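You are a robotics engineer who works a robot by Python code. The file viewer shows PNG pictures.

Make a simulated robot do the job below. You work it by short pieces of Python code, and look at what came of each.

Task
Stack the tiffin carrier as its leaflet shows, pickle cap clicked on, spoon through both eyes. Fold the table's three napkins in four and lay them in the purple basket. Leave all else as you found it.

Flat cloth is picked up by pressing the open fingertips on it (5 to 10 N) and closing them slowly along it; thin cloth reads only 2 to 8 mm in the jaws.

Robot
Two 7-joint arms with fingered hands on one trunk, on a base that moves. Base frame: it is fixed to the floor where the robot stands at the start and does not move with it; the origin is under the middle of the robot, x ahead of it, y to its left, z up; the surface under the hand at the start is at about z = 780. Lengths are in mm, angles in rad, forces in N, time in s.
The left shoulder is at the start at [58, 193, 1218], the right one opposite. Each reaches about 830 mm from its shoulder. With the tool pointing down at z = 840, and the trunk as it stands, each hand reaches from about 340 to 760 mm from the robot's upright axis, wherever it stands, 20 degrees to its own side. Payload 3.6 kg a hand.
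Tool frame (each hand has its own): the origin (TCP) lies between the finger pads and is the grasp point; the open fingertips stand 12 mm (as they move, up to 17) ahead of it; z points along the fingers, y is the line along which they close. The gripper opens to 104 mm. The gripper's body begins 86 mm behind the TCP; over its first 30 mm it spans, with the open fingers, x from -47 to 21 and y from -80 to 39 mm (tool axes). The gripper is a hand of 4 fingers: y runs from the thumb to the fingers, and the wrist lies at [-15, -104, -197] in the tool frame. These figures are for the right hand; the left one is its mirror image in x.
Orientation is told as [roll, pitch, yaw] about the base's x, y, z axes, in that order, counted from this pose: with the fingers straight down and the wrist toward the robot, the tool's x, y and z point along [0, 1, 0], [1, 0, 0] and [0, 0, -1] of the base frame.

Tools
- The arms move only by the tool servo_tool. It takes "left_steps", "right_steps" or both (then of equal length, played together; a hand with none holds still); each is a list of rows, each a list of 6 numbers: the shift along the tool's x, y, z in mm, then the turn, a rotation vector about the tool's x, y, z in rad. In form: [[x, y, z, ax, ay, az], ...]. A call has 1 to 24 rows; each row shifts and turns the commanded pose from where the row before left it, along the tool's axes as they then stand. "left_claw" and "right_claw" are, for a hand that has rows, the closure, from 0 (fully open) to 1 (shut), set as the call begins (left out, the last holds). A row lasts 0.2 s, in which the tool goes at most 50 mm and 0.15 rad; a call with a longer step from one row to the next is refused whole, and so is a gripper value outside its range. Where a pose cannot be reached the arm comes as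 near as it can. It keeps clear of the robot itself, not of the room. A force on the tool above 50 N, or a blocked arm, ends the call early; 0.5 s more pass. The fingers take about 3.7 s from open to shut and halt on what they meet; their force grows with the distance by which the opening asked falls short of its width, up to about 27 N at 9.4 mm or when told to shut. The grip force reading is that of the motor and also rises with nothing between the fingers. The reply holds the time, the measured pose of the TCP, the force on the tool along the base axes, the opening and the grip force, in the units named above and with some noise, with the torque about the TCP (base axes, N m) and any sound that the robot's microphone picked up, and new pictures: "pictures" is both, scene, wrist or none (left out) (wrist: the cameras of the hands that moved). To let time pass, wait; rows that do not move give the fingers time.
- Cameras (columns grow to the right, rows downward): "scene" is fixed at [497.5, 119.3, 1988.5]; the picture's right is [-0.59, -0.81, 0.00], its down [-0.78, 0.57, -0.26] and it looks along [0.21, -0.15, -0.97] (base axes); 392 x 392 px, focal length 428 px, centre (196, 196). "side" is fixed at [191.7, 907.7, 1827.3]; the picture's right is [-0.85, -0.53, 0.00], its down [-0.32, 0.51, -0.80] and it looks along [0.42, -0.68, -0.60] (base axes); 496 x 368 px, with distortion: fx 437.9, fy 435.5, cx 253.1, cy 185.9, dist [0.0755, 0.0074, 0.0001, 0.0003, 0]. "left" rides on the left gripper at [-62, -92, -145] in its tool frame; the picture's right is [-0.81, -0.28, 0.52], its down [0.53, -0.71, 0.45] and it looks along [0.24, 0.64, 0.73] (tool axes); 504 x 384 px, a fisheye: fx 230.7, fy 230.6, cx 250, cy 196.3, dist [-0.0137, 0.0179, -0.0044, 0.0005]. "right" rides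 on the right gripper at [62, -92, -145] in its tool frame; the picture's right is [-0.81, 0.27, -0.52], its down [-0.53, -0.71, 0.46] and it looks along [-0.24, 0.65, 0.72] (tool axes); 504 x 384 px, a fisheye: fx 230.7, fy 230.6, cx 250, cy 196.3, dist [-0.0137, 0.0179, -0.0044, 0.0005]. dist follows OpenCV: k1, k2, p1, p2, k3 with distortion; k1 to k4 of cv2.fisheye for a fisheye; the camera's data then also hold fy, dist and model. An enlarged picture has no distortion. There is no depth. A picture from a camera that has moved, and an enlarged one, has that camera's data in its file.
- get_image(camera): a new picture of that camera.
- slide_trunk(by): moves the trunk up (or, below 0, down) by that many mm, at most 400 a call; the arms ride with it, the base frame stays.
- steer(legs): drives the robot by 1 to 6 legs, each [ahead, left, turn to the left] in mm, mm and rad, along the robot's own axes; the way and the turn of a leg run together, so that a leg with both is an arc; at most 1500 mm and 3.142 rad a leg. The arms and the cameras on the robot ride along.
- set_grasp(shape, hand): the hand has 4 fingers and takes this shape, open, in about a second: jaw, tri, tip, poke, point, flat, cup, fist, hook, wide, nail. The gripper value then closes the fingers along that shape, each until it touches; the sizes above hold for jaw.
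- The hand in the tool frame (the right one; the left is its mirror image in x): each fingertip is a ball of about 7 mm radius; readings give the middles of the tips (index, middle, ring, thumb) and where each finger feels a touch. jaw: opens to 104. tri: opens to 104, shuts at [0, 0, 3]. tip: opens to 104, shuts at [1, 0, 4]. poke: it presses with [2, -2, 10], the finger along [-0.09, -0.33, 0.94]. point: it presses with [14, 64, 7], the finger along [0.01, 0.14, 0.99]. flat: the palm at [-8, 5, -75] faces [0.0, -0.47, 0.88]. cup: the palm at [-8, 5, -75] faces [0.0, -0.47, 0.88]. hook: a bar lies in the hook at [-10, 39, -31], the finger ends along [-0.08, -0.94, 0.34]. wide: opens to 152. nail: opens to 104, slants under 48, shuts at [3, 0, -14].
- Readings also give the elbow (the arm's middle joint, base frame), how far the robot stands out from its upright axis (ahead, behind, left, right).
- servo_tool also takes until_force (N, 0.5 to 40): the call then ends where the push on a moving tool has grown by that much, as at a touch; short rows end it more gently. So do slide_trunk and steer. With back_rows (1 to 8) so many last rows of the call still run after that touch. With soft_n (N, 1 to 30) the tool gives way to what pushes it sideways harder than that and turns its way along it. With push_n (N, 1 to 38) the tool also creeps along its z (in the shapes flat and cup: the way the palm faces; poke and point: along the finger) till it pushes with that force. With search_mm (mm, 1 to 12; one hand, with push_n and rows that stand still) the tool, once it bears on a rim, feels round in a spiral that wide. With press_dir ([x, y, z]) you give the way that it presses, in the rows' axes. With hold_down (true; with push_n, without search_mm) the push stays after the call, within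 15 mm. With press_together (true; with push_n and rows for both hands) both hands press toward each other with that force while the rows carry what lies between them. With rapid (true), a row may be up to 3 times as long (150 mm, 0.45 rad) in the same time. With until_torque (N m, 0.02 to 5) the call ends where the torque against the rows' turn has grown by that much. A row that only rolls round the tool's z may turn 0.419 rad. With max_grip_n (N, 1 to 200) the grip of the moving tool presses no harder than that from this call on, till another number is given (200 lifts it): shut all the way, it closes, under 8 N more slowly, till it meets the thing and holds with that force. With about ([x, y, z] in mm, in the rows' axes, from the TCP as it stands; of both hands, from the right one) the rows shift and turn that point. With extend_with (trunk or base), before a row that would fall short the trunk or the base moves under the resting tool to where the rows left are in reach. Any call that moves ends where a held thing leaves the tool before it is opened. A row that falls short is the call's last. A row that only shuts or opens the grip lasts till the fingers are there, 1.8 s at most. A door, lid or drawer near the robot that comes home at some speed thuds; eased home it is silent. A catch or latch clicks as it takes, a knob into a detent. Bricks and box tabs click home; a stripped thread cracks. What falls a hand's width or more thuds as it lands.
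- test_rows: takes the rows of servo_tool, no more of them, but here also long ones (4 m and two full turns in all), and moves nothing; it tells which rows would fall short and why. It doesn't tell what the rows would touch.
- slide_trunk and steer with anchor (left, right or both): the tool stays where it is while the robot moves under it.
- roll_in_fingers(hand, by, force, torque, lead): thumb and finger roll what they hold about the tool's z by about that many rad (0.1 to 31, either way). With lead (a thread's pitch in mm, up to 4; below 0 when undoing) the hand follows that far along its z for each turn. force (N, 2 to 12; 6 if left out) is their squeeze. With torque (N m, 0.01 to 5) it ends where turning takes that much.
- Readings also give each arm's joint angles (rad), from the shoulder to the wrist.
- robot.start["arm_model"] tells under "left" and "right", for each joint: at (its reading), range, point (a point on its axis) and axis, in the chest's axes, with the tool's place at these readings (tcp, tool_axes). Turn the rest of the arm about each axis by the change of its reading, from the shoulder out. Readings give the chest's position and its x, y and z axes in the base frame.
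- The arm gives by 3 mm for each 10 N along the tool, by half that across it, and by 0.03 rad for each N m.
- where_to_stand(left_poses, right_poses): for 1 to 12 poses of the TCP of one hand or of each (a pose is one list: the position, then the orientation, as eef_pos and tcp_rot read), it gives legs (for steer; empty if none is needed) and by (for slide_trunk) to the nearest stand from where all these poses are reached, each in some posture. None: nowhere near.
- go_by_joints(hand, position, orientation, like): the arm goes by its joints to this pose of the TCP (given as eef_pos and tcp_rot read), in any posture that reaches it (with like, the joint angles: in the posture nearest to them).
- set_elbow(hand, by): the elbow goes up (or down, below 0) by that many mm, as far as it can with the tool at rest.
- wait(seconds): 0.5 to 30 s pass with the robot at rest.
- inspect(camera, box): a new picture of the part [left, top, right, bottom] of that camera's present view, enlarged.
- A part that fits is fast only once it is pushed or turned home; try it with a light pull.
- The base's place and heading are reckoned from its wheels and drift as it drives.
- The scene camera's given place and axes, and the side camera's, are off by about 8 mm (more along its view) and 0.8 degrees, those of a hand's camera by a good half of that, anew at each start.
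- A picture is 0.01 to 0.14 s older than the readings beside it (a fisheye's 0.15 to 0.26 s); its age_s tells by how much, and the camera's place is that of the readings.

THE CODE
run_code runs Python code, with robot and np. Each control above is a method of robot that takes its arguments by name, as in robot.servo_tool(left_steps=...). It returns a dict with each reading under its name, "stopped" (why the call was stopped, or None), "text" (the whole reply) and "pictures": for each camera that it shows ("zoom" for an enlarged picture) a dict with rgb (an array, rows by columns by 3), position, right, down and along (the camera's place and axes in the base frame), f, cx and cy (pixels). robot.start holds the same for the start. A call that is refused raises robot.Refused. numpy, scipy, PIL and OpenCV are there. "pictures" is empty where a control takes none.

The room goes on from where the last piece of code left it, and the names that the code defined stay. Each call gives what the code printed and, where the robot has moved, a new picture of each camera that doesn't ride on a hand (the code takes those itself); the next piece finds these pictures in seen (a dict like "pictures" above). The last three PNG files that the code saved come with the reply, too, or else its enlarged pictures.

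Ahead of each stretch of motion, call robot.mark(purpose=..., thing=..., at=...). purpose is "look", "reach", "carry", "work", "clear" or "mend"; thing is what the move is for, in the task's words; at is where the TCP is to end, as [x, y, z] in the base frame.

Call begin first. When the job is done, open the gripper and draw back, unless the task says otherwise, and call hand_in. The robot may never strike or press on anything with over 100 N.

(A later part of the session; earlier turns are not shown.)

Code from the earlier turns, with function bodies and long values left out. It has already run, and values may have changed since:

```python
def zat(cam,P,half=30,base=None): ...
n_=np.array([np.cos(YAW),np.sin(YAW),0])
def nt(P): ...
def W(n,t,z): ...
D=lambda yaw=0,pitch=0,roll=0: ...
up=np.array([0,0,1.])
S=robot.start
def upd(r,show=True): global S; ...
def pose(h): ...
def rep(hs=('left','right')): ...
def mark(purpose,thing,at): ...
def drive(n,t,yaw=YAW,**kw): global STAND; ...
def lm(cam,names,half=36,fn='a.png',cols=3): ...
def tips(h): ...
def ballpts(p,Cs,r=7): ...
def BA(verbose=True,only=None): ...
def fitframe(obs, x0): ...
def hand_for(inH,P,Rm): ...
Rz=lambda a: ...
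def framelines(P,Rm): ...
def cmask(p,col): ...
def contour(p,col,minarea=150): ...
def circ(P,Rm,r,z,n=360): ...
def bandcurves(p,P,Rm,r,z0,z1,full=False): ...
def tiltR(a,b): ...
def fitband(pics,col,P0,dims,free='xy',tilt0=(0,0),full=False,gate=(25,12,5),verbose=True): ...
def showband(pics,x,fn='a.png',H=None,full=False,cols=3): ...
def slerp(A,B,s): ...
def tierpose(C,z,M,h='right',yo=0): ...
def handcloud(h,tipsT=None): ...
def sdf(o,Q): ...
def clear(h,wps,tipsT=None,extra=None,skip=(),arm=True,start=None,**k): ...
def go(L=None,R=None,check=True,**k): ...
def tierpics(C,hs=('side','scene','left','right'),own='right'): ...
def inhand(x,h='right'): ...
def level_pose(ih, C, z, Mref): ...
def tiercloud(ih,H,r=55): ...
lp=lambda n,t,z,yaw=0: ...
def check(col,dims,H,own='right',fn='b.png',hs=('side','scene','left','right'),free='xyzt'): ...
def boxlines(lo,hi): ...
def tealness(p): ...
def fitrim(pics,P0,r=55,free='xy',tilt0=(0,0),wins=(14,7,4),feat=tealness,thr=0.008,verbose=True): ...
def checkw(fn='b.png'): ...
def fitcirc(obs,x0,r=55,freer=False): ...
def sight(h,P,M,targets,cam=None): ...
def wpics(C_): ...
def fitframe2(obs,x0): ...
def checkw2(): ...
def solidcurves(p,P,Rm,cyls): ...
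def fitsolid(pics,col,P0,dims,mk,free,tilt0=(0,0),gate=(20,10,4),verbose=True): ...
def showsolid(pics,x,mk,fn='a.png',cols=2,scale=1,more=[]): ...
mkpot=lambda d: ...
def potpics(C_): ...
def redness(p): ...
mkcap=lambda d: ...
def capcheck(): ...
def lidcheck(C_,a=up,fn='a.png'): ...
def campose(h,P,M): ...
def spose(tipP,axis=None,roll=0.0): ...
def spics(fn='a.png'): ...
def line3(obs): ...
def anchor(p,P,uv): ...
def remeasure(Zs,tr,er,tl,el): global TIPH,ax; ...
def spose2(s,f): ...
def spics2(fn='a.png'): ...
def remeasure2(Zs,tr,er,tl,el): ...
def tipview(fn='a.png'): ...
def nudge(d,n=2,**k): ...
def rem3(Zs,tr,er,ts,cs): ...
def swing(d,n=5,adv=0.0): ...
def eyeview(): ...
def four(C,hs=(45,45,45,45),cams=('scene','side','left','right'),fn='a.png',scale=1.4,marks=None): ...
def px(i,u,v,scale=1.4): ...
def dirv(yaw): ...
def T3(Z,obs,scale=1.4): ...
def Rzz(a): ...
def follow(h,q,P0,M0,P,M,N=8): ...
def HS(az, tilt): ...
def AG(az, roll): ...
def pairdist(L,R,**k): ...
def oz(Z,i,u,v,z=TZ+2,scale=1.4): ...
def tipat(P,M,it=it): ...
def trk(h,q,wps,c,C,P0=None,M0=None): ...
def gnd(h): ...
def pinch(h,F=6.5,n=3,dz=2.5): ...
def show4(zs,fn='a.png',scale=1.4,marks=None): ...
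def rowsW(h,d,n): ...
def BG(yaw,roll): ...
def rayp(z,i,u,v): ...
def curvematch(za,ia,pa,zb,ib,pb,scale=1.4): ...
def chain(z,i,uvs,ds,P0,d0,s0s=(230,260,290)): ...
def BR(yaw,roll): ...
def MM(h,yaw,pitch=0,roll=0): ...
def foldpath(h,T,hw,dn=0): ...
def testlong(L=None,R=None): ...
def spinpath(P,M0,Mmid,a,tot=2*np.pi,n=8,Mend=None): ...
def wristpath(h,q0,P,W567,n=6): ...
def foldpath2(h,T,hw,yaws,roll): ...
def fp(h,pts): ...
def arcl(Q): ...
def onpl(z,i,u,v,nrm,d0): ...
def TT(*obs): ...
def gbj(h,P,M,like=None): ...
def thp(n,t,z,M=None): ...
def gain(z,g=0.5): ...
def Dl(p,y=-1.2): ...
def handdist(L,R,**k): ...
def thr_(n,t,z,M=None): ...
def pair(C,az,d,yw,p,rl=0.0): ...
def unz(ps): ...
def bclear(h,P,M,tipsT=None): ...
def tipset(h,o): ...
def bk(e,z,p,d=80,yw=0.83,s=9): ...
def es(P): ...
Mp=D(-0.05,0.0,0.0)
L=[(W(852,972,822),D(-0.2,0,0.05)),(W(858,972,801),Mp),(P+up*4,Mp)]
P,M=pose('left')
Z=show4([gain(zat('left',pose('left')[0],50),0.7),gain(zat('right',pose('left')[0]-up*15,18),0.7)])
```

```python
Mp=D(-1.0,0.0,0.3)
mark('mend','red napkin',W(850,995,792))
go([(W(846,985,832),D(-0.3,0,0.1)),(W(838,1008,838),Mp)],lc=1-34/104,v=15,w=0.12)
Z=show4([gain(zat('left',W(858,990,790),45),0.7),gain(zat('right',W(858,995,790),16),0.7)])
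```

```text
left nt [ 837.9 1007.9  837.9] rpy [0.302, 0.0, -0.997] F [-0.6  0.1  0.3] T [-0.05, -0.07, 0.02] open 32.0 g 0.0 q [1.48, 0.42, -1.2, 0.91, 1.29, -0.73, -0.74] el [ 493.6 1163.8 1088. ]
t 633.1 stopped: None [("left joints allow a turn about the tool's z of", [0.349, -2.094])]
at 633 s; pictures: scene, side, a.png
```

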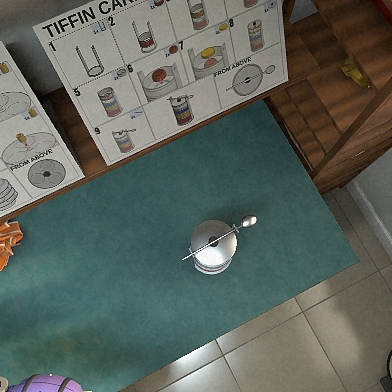

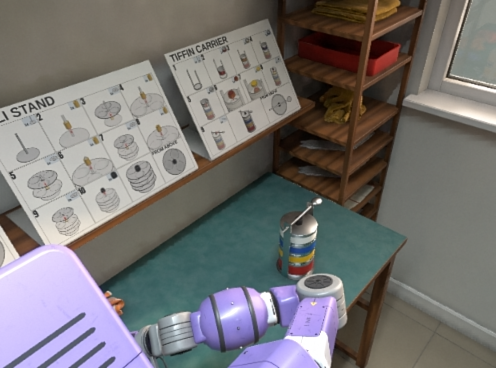

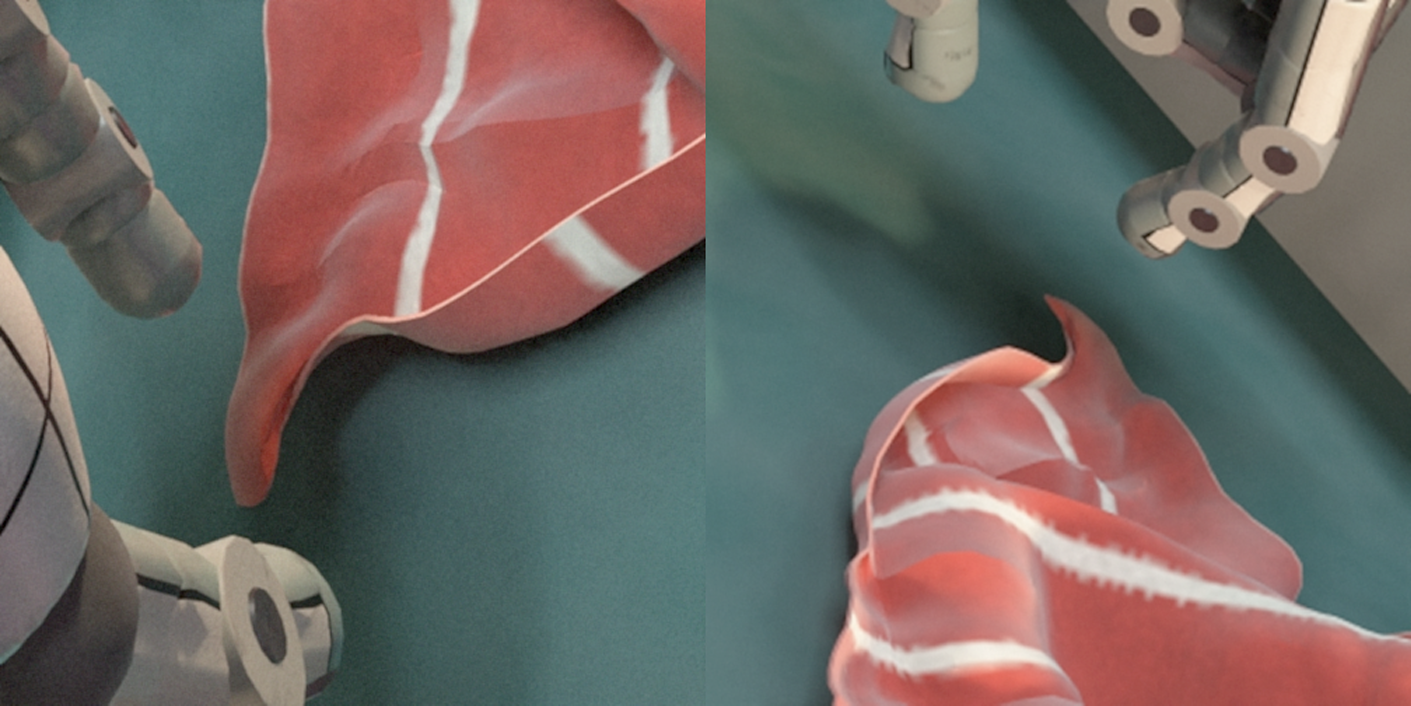

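```python
rep()
T3(Z,{0:(248,505),1:(1045,295)})
side=[(235,495),(225,445),(232,385),(245,335),(240,270),(250,195),(268,135)]
sideR=[(1045,295),(1075,307),(1105,333),(1125,368),(1140,393),(1165,400),(1195,440),(1220,487),(1290,548)]
hemL=[(265,498),(280,440),(300,390),(320,352),(350,323),(380,317),(420,316),(480,283),(540,238)]
hemR=[(1045,295),(1060,320),(1068,350),(1060,364),(1040,358),(1010,347),(975,355),(940,378),(905,410),(880,460)]
_=curvematch(Z[0],0,side,Z[1],1,sideR); _=curvematch(Z[0],0,hemL,Z[1],1,hemR)
T3(Z,{0:(370,325),1:(1058,370)}); T3(Z,{0:(435,190),1:(1068,452)})
```

```text
left nt [ 837.9 1007.9  837.9] rpy [0.302, 0.0, -0.997] F [-0.6  0.1  0.3] T [-0.05, -0.07, 0.02] open 32.0 g 0.0 q [1.48, 0.42, -1.2, 0.91, 1.29, -0.73, -0.74] el [ 493.6 1163.8 1088. ]
right nt [620.3 739.3 939.3] rpy [0.002, -0.353, 0.6] F [0.2 0.  0.7] T [-0.05, 0.09, 0.01] open 39.0 g 0.1 q [1.07, 1.15, -1.02, 2.24, 0.56, -0.65, 0.69] el [ 316.2  403.8 1111. ]
t 633.1 stopped: None [("left joints allow a turn about the tool's z of", [0.349, -2.094])]
[ 870.2 1014.   790.7] [1.9, 1.9]
(235, 495) -> (1083, 314) [ 879. 1012.  787.] 0.0
(225, 445) -> (1124, 367) [ 890. 1003.  780.] 0.0
(232, 385) -> (1149, 395) [890. 994. 780.] 0.0
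(245, 335) -> (1155, 397) [882. 987. 786.] 0.0
(240, 270) -> (1194, 439) [886. 976. 784.] 0.0
(250, 195) -> (1234, 500) [890. 962. 780.] 0.0
(268, 135) -> (1242, 506) [881. 955. 786.] 0.0
(265, 498) -> (1059, 318) [ 874. 1012.  786.] 0.4
(280, 440) -> (1059, 319) [ 865. 1005.  792.] 1.0
(300, 390) -> (1058, 317) [856. 999. 798.] 1.1
(320, 352) -> (1059, 319) [850. 994. 801.] 0.8
(350, 323) -> (1053, 308) [842. 992. 806.] 0.0
(380, 317) -> (1053, 362) [847. 988. 795.] 0.0
(420, 316) -> (1024, 352) [838. 989. 797.] 0.0
(480, 283) -> (996, 350) [826. 986. 800.] 0.0
(540, 238) -> (973, 357) [816. 982. 802.] 0.0
[850.3 988.7 792.5] [0.2, 0.2]
[842.  970.  788.8] [1.3, 1.3]
at 633 s; pictures: none, as the robot has not moved
```

```python
Mp=D(-0.35,0.025,0.08)
P=W(867,992,792)
L=[(W(862,997,826),D(-0.42,0.02,0.1)),(P+up*16,Mp),(P+up*3,Mp)]
clear('left',L,v=12,w=0.12)
mark('mend','red napkin',P)
go(L,lc=1-35/104,v=12,w=0.12); print(S['left_fingertips'],nt(tips('left')[0]),nt(tips('left')[3]))
Z=show4([gain(zat('left',W(866,992,788),40),0.7),gain(zat('right',W(866,995,788),14),0.7)])
```

```text
left 10 rows; clearances {'table': (2, 9, 0)} max q4 0.91 ikerr 2.1
left nt [864.3 992.1 797.5] rpy [0.08, 0.024, -0.355] F [-0.1  0.2  0.6] T [-0.02, 0.02, 0.01] open 33.8 g 0.1 q [1.52, 0.04, -0.96, 0.28, 0.94, -0.66, -0.21] el [ 514.8 1050.7 1097. ]
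t 636.2 stopped: None [("left joints allow a turn about the tool's z of", [0.0, 0.0])]
[[-0.6, 24.8, 3.8], [8.4, -3.0, -46.8], [25.5, -7.0, -56.0], [-0.3, -26.9, 3.1]] [887.4 983.3 793.1] [ 839.  1001.4  795.1]
at 636 s; pictures: scene, side, a.png
```

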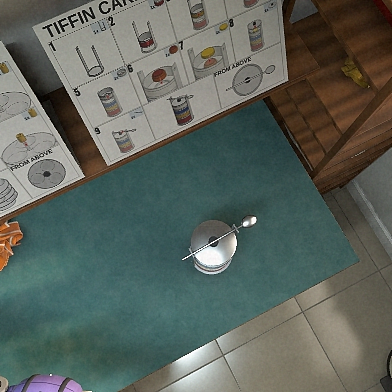

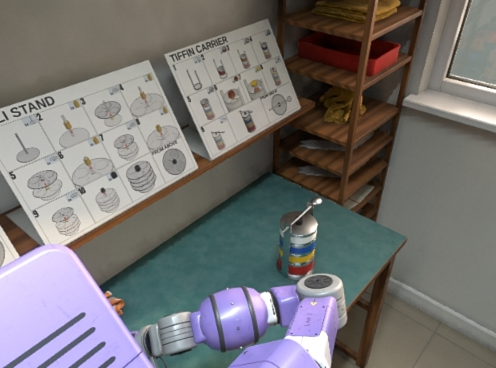

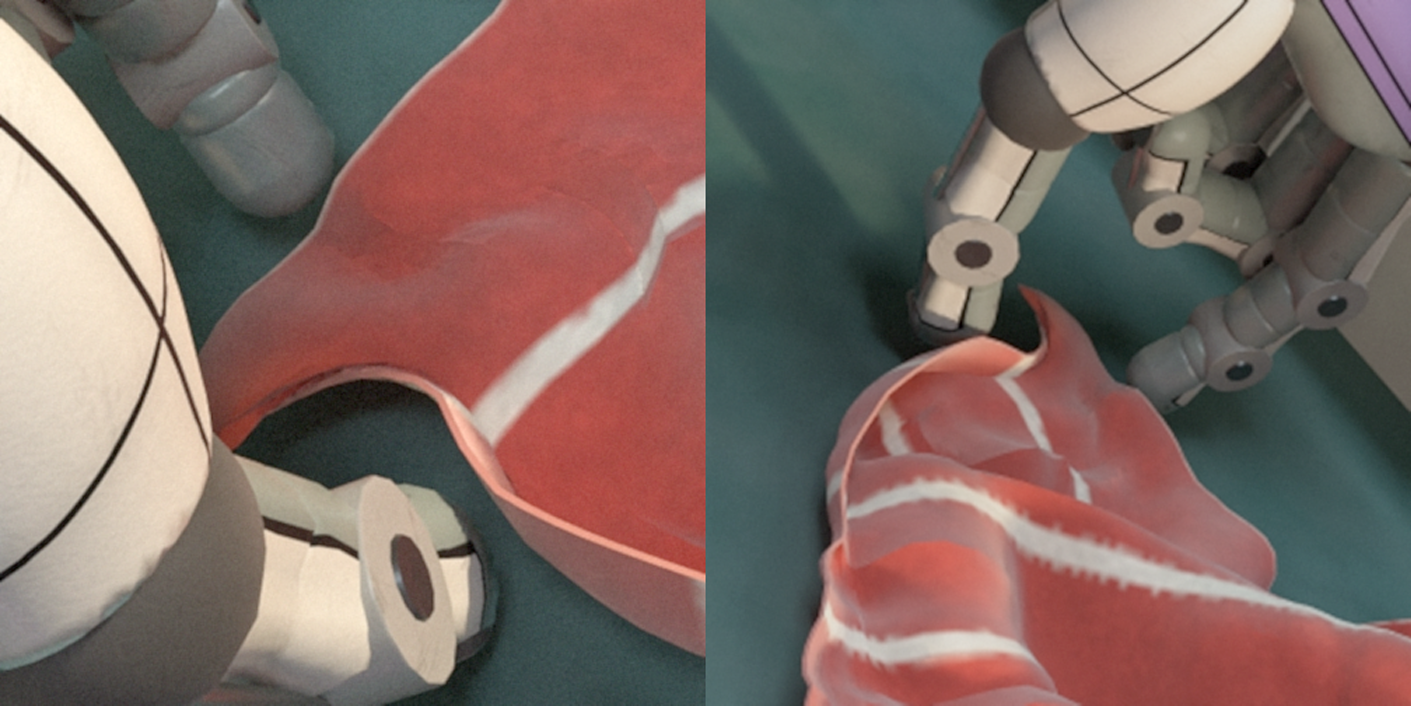

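```python
Mp=D(-0.35,-0.02,0.2)
go([(W(866,990.5,793.5),Mp)],N=3,show=False); rep(['left'])
upd(robot.servo_tool(left_steps=[[0]*6]*8,left_claw=1.0,push_n=3,max_grip_n=20),False); rep(['left']); print(S['left_fingertips'])
Z=show4([gain(zat('left',W(866,992,788),40),0.7),gain(zat('right',W(866,995,788),14),0.7)])
```

```text
left nt [867.7 990.7 793.4] rpy [0.201, -0.018, -0.353] F [ 0.1 -0.3  0.9] T [0.02, 0.06, 0.03] open 34.0 g 0.1 q [1.47, 0.11, -1.09, 0.49, 0.72, -0.65, 0.07] el [ 506.  1068.6 1078. ]
t 637.2 stopped: None [("left joints allow a turn about the tool's z of", [0.0, -0.524])]
left nt [868.  991.  793.7] rpy [0.201, -0.016, -0.353] F [-1.6  0.2  3. ] T [-0.01, 0.02, 0.01] open 0.0 g 20.1 q [1.47, 0.1, -1.08, 0.48, 0.72, -0.65, 0.06] el [ 507.3 1066.8 1079. ]
t 640.7 stopped: None [('left_mean force', [-1.51, 0.24, 2.94]), ('left_touch', [None, None, None, [-2.2, -12.8, 13.2]]), ('right_mean force', [0.31, -0.17, 0.61]), ("left joints allow a turn about the tool's z of", [0.0, -0.524])]
[[-2.0, 4.8, 4.6], [8.1, -1.8, -58.8], [25.5, -5.6, -65.6], [-0.1, -8.1, 4.5]]
at 641 s; pictures: scene, side, a.png
```

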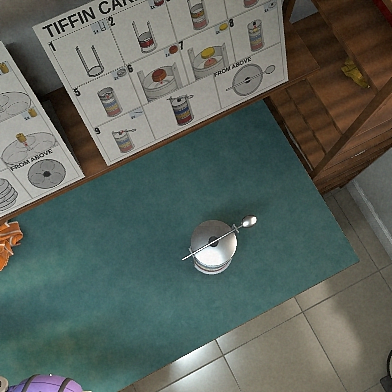

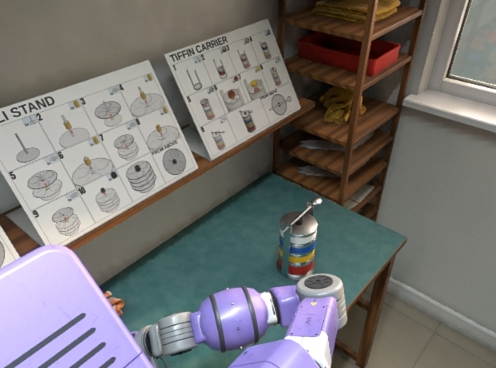

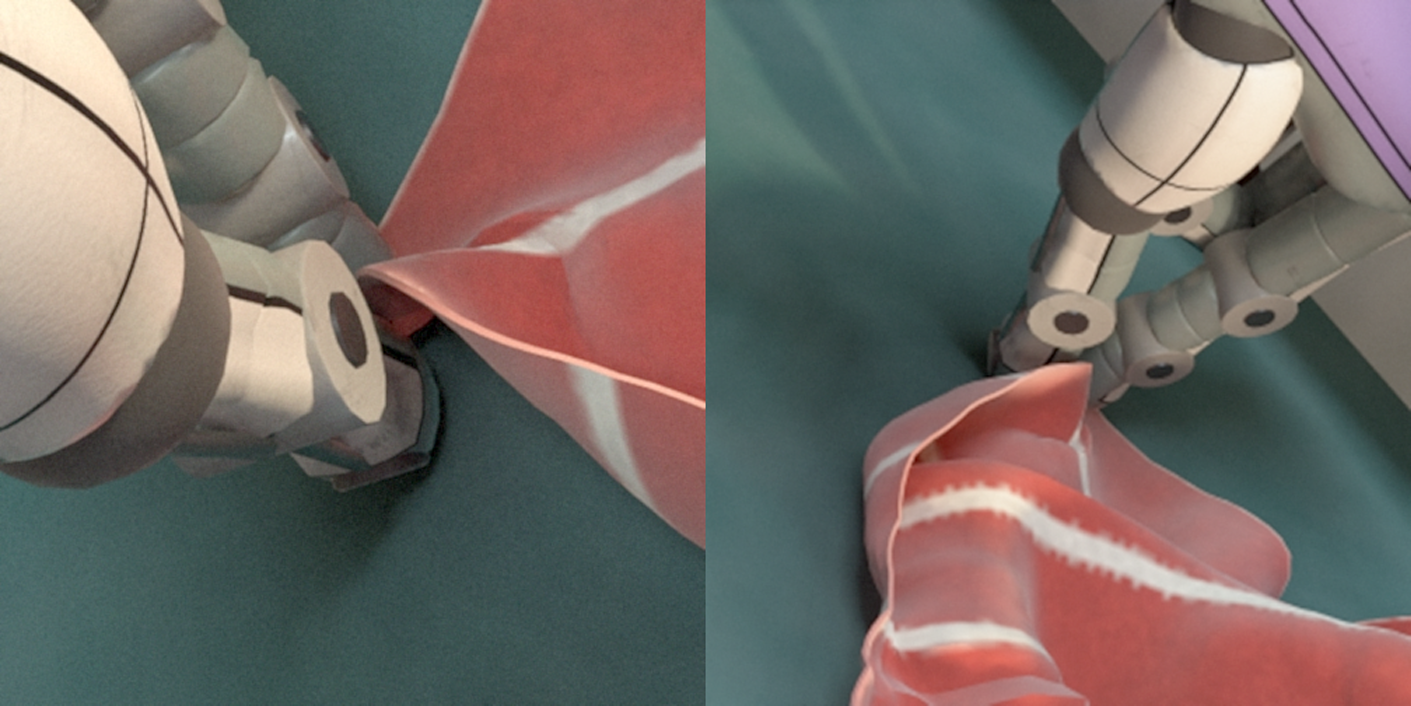

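```python
P,M=pose('left')
mark('work','red napkin',W(590,850,1215))
go([(P+up*14-n_*2,Mp),(W(848,978,835),Mp)],v=10,show=False); rep(['left'])
if not S['stopped'] and S['left_grasp_force']>10:
    L=[(W(770,930,930),D(-0.35,-0.1,0.1)),(W(660,870,1070),D(-0.35,-0.1,0)),(W(590,850,1215),D(-0.35,-0.05,0))]
    R=[(W(560,680,950),D(0.75,-0.5,0)),(W(520,640,960),D(0.9,-0.7,0))]
    clear('left',L); clear('right',R); handdist(L,R)
    go(L,R,v=28,hold=3)
    Z=show4([gain(zat('left',W(590,850,950),80),0.7),gain(zat('right',W(590,850,980),140),0.7),zat('side',W(590,850,1000),90),gain(zat('right',W(590,850,900),70),0.7)])
```

```text
left nt [847.9 977.9 833.7] rpy [0.201, -0.026, -0.344] F [-0.4 -0.2  0.5] T [0.0, -0.02, 0.03] open 0.0 g 9.0 q [1.43, 0.26, -1.09, 0.92, 0.58, -0.88, 0.3] el [ 497.7 1116.9 1070. ]
t 642.5 stopped: None [("left joints allow a turn about the tool's z of", [0.524, -1.047])]
at 643 s; pictures: scene, side
```

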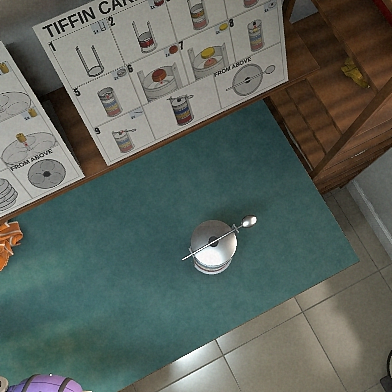

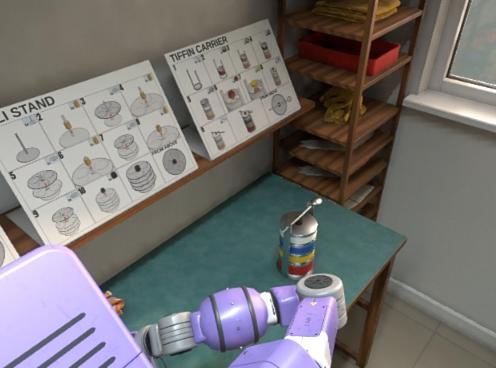

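```python
print(S['left_fingertips'])
Z=show4([gain(zat('left',pose('left')[0],50),0.7),gain(zat('right',pose('left')[0]-up*20,18),0.7)])
```

```text
[[-2.3, 3.6, 4.2], [8.1, -1.8, -58.8], [25.1, -3.5, -65.9], [0.1, -9.1, 5.0]]
at 643 s; pictures: a.png
```

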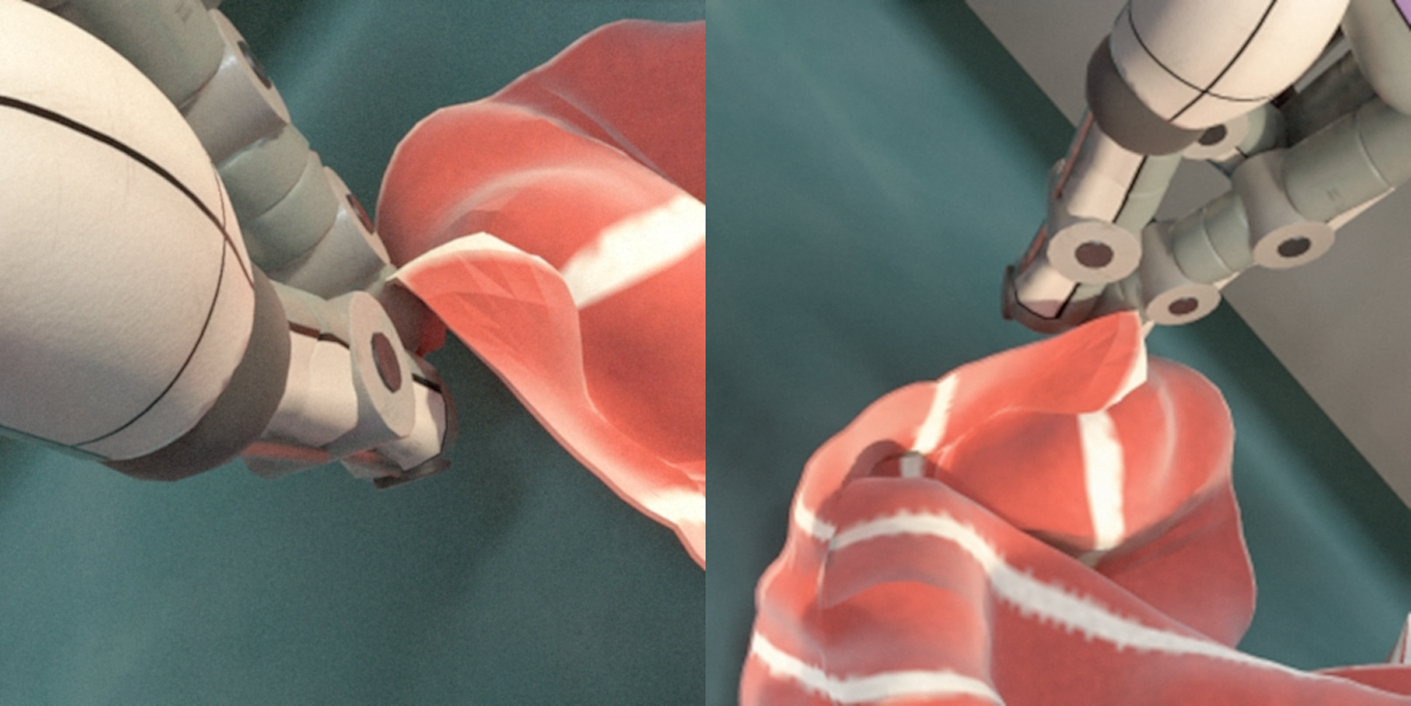

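```python
L=[(W(770,930,930),D(-0.35,-0.1,0.1)),(W(660,870,1070),D(-0.35,-0.1,0)),(W(590,850,1215),D(-0.35,-0.05,0))]
R=[(W(560,680,950),D(0.75,-0.5,0)),(W(520,640,960),D(0.9,-0.7,0))]
clear('left',L); clear('right',R); handdist(L,R)
go(L,R,v=26,hold=3); print(S['left_fingertips'])
Z=show4([gain(zat('left',W(590,850,950),80),0.7),gain(zat('right',W(590,850,980),140),0.7),zat('side',W(590,850,1000),90),gain(zat('right',W(590,850,900),70),0.7)])
```

```text
left 14 rows; clearances {} max q4 2.06 ikerr 0.0
right 6 rows; clearances {} max q4 2.29 ikerr 0.0
hand gap [155, 151, 152, 157, 167, 179, 192, 208, 208, 214, 228, 244, 264, 271]
left nt [ 590.7  851.  1216.7] rpy [0.0, -0.049, -0.36] F [ 0.2 -0.1  0.4] T [0.01, 0.04, 0.0] open 0.0 g 2.9 q [2.1, 0.38, -1.04, 2.0, 1.25, -1.81, 1.14] el [ 523.5 1153.2 1271. ]
right nt [519.9 640.  960.1] rpy [-0.002, -0.698, 0.898] F [0.1 0.  0.3] T [-0.04, 0.04, 0.0] open 39.0 g 0.0 q [-0.2, 0.81, 0.44, 2.16, 2.06, -0.8, -1.21] el [ 117.4  447.6 1036.1]
t 648.9 stopped: None [('left_mean force', [-0.06, -0.07, 0.43]), ('right_mean force', [0.09, -0.07, 0.38]), ("left joints allow a turn about the tool's z of", [2.793, -2.094]), ("right joints allow a turn about the tool's z of", [0.524, -2.967])]
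[[-3.1, 1.6, 4.0], [8.3, -3.3, -49.5], [25.3, -7.1, -57.2], [2.0, -8.1, 3.2]]
at 649 s; pictures: scene, side, a.png
```

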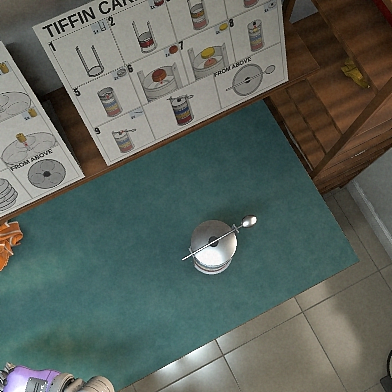

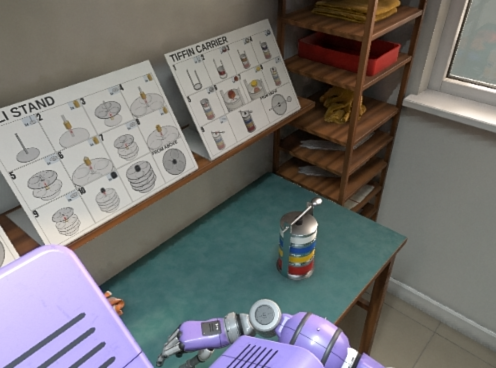

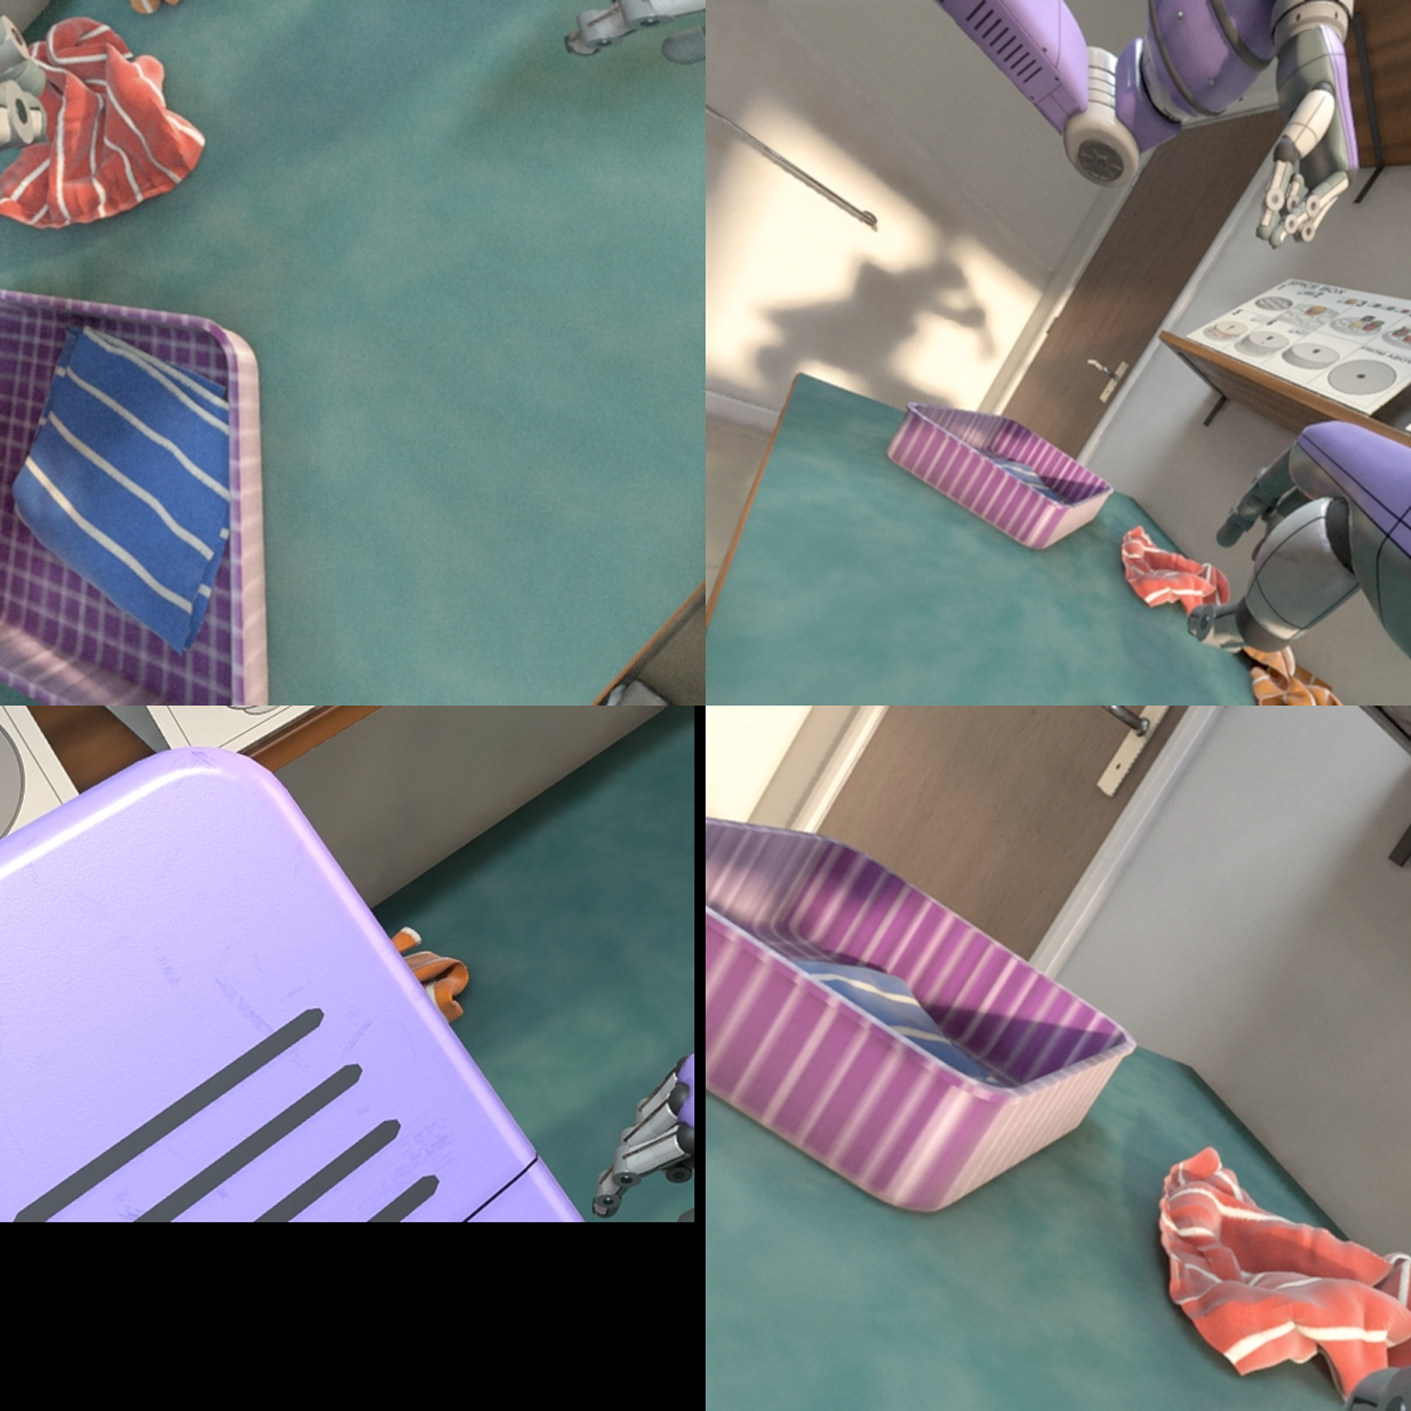

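```python
Z=show4([gain(zat('left',W(850,930,790),35),0.7),gain(zat('right',W(850,975,795),14),0.7),gain(zat('left',W(760,820,790),22),0.7),gain(zat('right',W(790,840,790),25),0.7)])
```

```text
at 651 s; pictures: a.png
```

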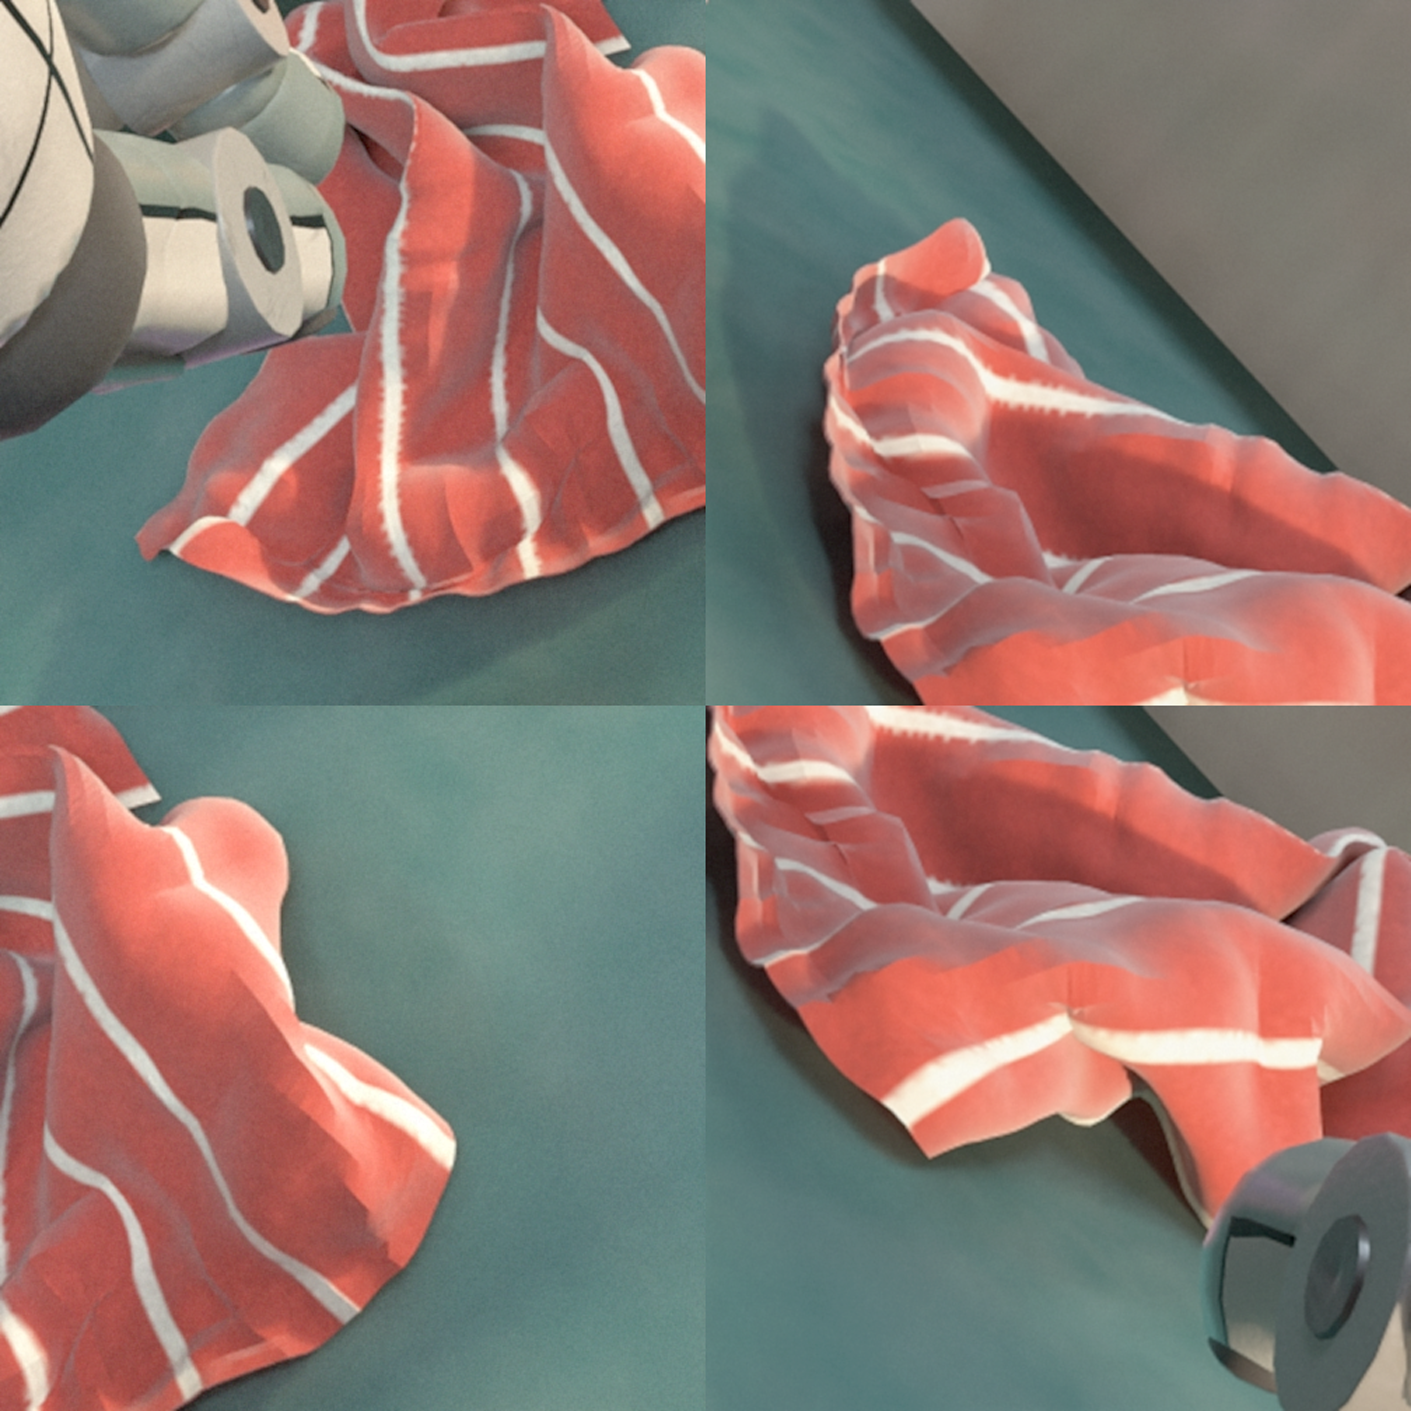

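```python
Zhi=Z
Mp=D(-0.8,-0.05,0.25)
L=[(W(680,915,1040),D(-0.5,-0.05,0.1)),(W(790,985,900),D(-0.75,-0.05,0.22)),(W(828,1004,850),Mp)]
clear('left',L)
mark('mend','red napkin',W(845,985,793))
go(L,lc=1-40/104,v=38)
Z=show4([gain(zat('left',W(850,980,792),45),0.7),gain(zat('right',W(850,980,795),14),0.7)])
```

```text
left 14 rows; clearances {} max q4 2.05 ikerr 0.0
left nt [ 826.1 1004.9  849.5] rpy [0.248, -0.051, -0.791] F [-0.4 -0.1  0.3] T [-0.02, -0.05, 0.03] open 39.8 g 0.1 q [1.55, 0.52, -1.39, 1.12, 1.14, -0.64, -0.21] el [ 490.4 1191.7 1105. ]
t 654.5 stopped: None [("left joints allow a turn about the tool's z of", [0.698, -2.094])]
at 654 s; pictures: scene, side, a.png
```

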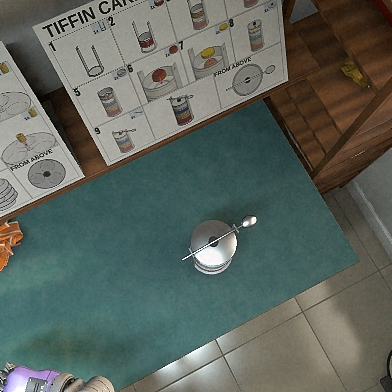

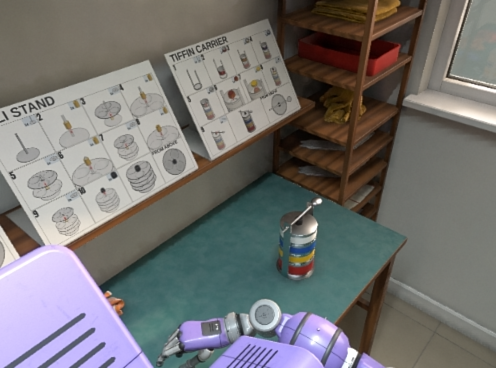

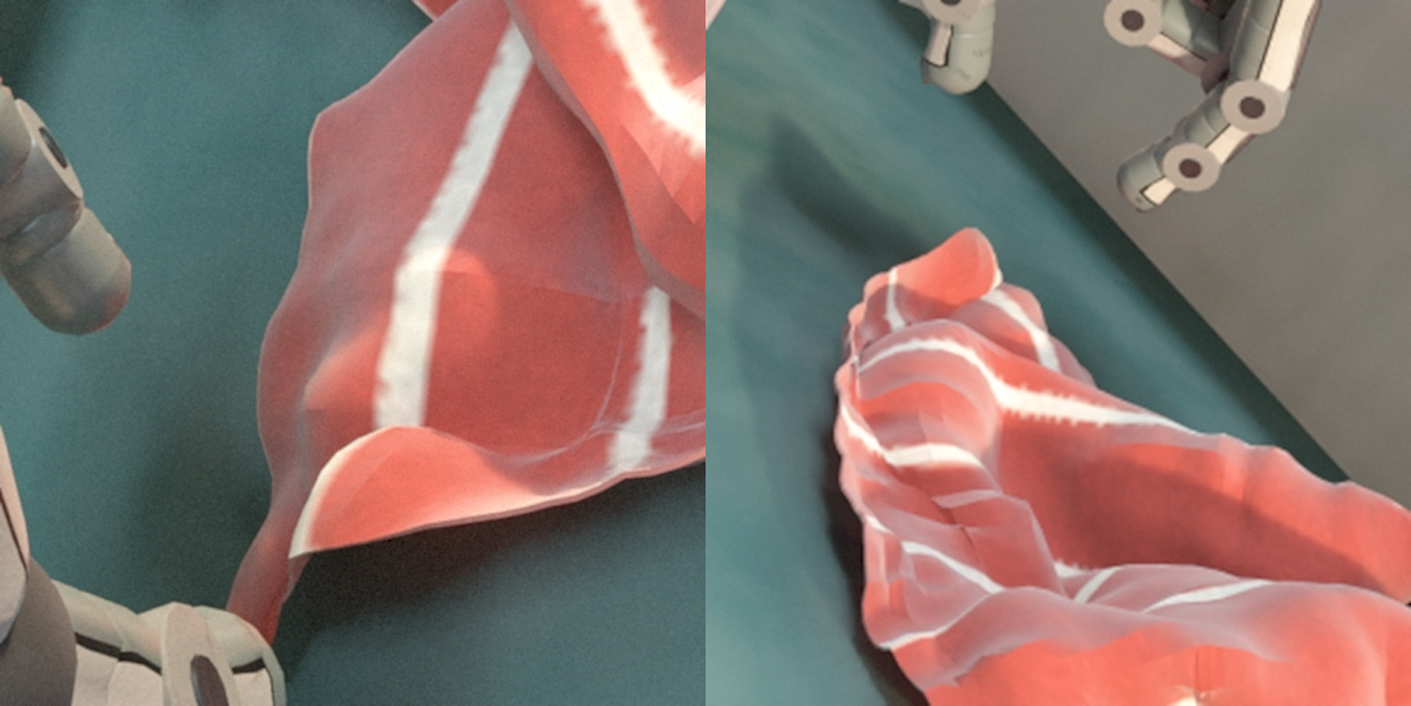

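```python
for a,b in [((295,555),(172,549)),((390,428),(222,518)),((622,475),(293,598)),((420,265),(268,467)),((258,390),(192,455)),((272,500),(180,497)),((230,610),(137,535)),((318,118),(268,352)),((440,525),(230,578))]:
    print(a,end=' '); TT((Z[0],0,*a),(Zhi[0],0,*b))
T3(Z,{0:(295,555),1:(975,228)}); T3(Z,{0:(390,428),1:(992,285)}); T3(Z,{0:(622,475),1:(893,268)}); T3(Z,{0:(420,265),1:(1012,305)})
print([nt(oz(Zhi,0,u,v,786)) for u,v in [(148,560),(137,535)]])
```

```text
(295, 555) [ 827.5 1010.3  812.2] [1.0, 1.0]
(390, 428) [822.7 992.2 808.5] [0.3, 0.3]
(622, 475) [790.7 990.8 803.8] [0.8, 0.8]
(420, 265) [822. 971. 811.] [0.4, 0.4]
(258, 390) [850.5 990.3 803.5] [0.8, 0.8]
(272, 500) [ 849.1 1004.1  795.5] [1.2, 1.2]
(230, 610) [ 847.5 1020.6  800.3] [0.5, 0.5]
(318, 118) [853.5 949.8 805. ] [0.0, 0.0]
(440, 525) [ 808.1 1001.7  809.7] [1.6, 1.6]
[ 830.6 1011.4  808.3] [1.3, 1.3]
[826.2 991.9 803. ] [0.6, 0.6]
[792.9 990.8 800.9] [0.4, 0.4]
[819.2 972.8 809.7] [3.7, 3.7]
[array([ 847.2, 1026.8,  786. ]), array([ 856.6, 1025.1,  786. ])]
at 654 s; pictures: none, as the robot has not moved
```

```python
Mp=D(-0.7,-0.03,0.2)
P=W(836.5,998,803)
L=[(P+up*28,Mp),(P,Mp)]
clear('left',L,tipsT=tipset('left',48),v=14)
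go(L,lc=1-49/104,v=14,show=False); rep(['left'])
Z0=[gain(zat('left',P,45),0.7),gain(zat('right',P,14),0.7)]
show4(Z0);
```

```text
left 6 rows; clearances {'table': (12, 5, 0), 'basket': (40, 5, 29)} max q4 1.09 ikerr 0.0
left nt [836.5 997.5 802.3] rpy [0.201, -0.028, -0.702] F [-0.3  0.1  0.3] T [-0.03, -0.03, 0.02] open 47.0 g 0.0 q [1.51, 0.38, -1.42, 0.85, 1.21, -0.58, -0.25] el [ 499.  1148.5 1089. ]
t 656.0 stopped: None [("left joints allow a turn about the tool's z of", [0.0, 0.0])]
at 656 s; pictures: scene, side, a.png
```

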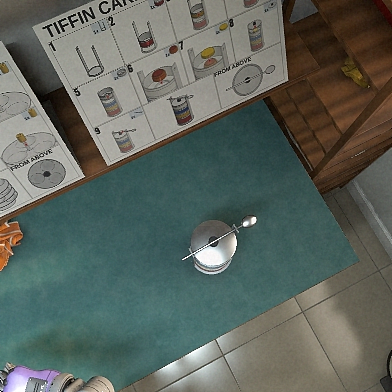

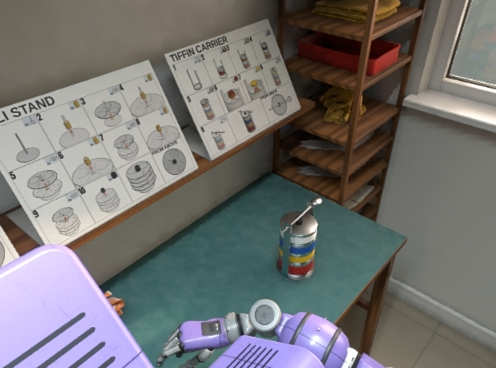

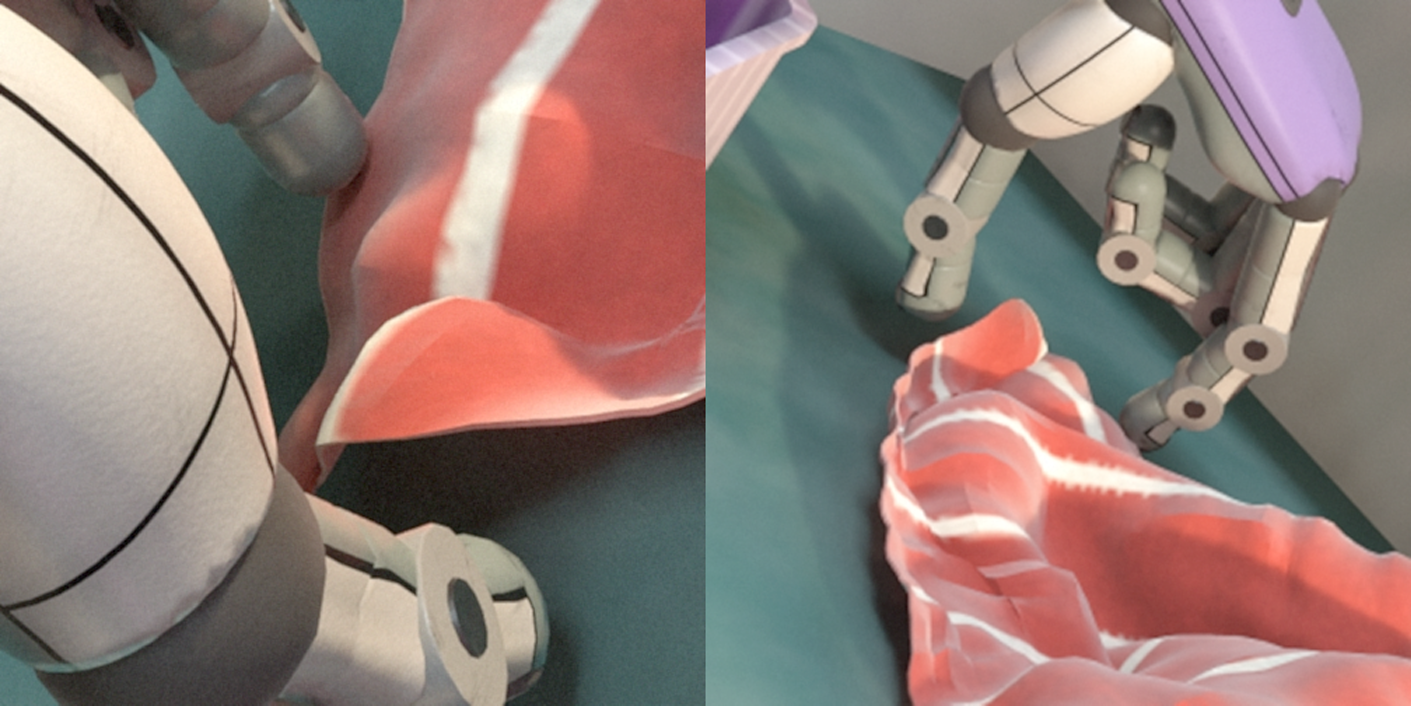

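```python
go([(W(837,997,795),Mp)],N=3,show=False)
upd(robot.servo_tool(left_steps=[[0]*6]*10,left_claw=1.0,max_grip_n=15),False); rep(['left']); print(S['left_fingertips'])
Z=show4([gain(zat('left',P,45),0.7),gain(zat('right',P,14),0.7)])
```

```text
left nt [837.3 996.9 795.1] rpy [0.201, -0.028, -0.702] F [-0.4  0.   0.6] T [-0.01, -0.02, 0.02] open 0.0 g 14.9 q [1.5, 0.36, -1.41, 0.81, 1.22, -0.56, -0.28] el [ 498.9 1142.4 1085. ]
t 661.8 stopped: None [('left_mean force', [-0.34, 0.09, 0.59]), ('right_mean force', [0.02, -0.05, 0.35]), ("left joints allow a turn about the tool's z of", [0.0, 0.0])]
[[-1.2, 3.5, 4.4], [8.2, -2.1, -59.8], [25.7, -3.8, -65.5], [0.6, -9.3, 3.8]]
at 662 s; pictures: scene, side, a.png
```

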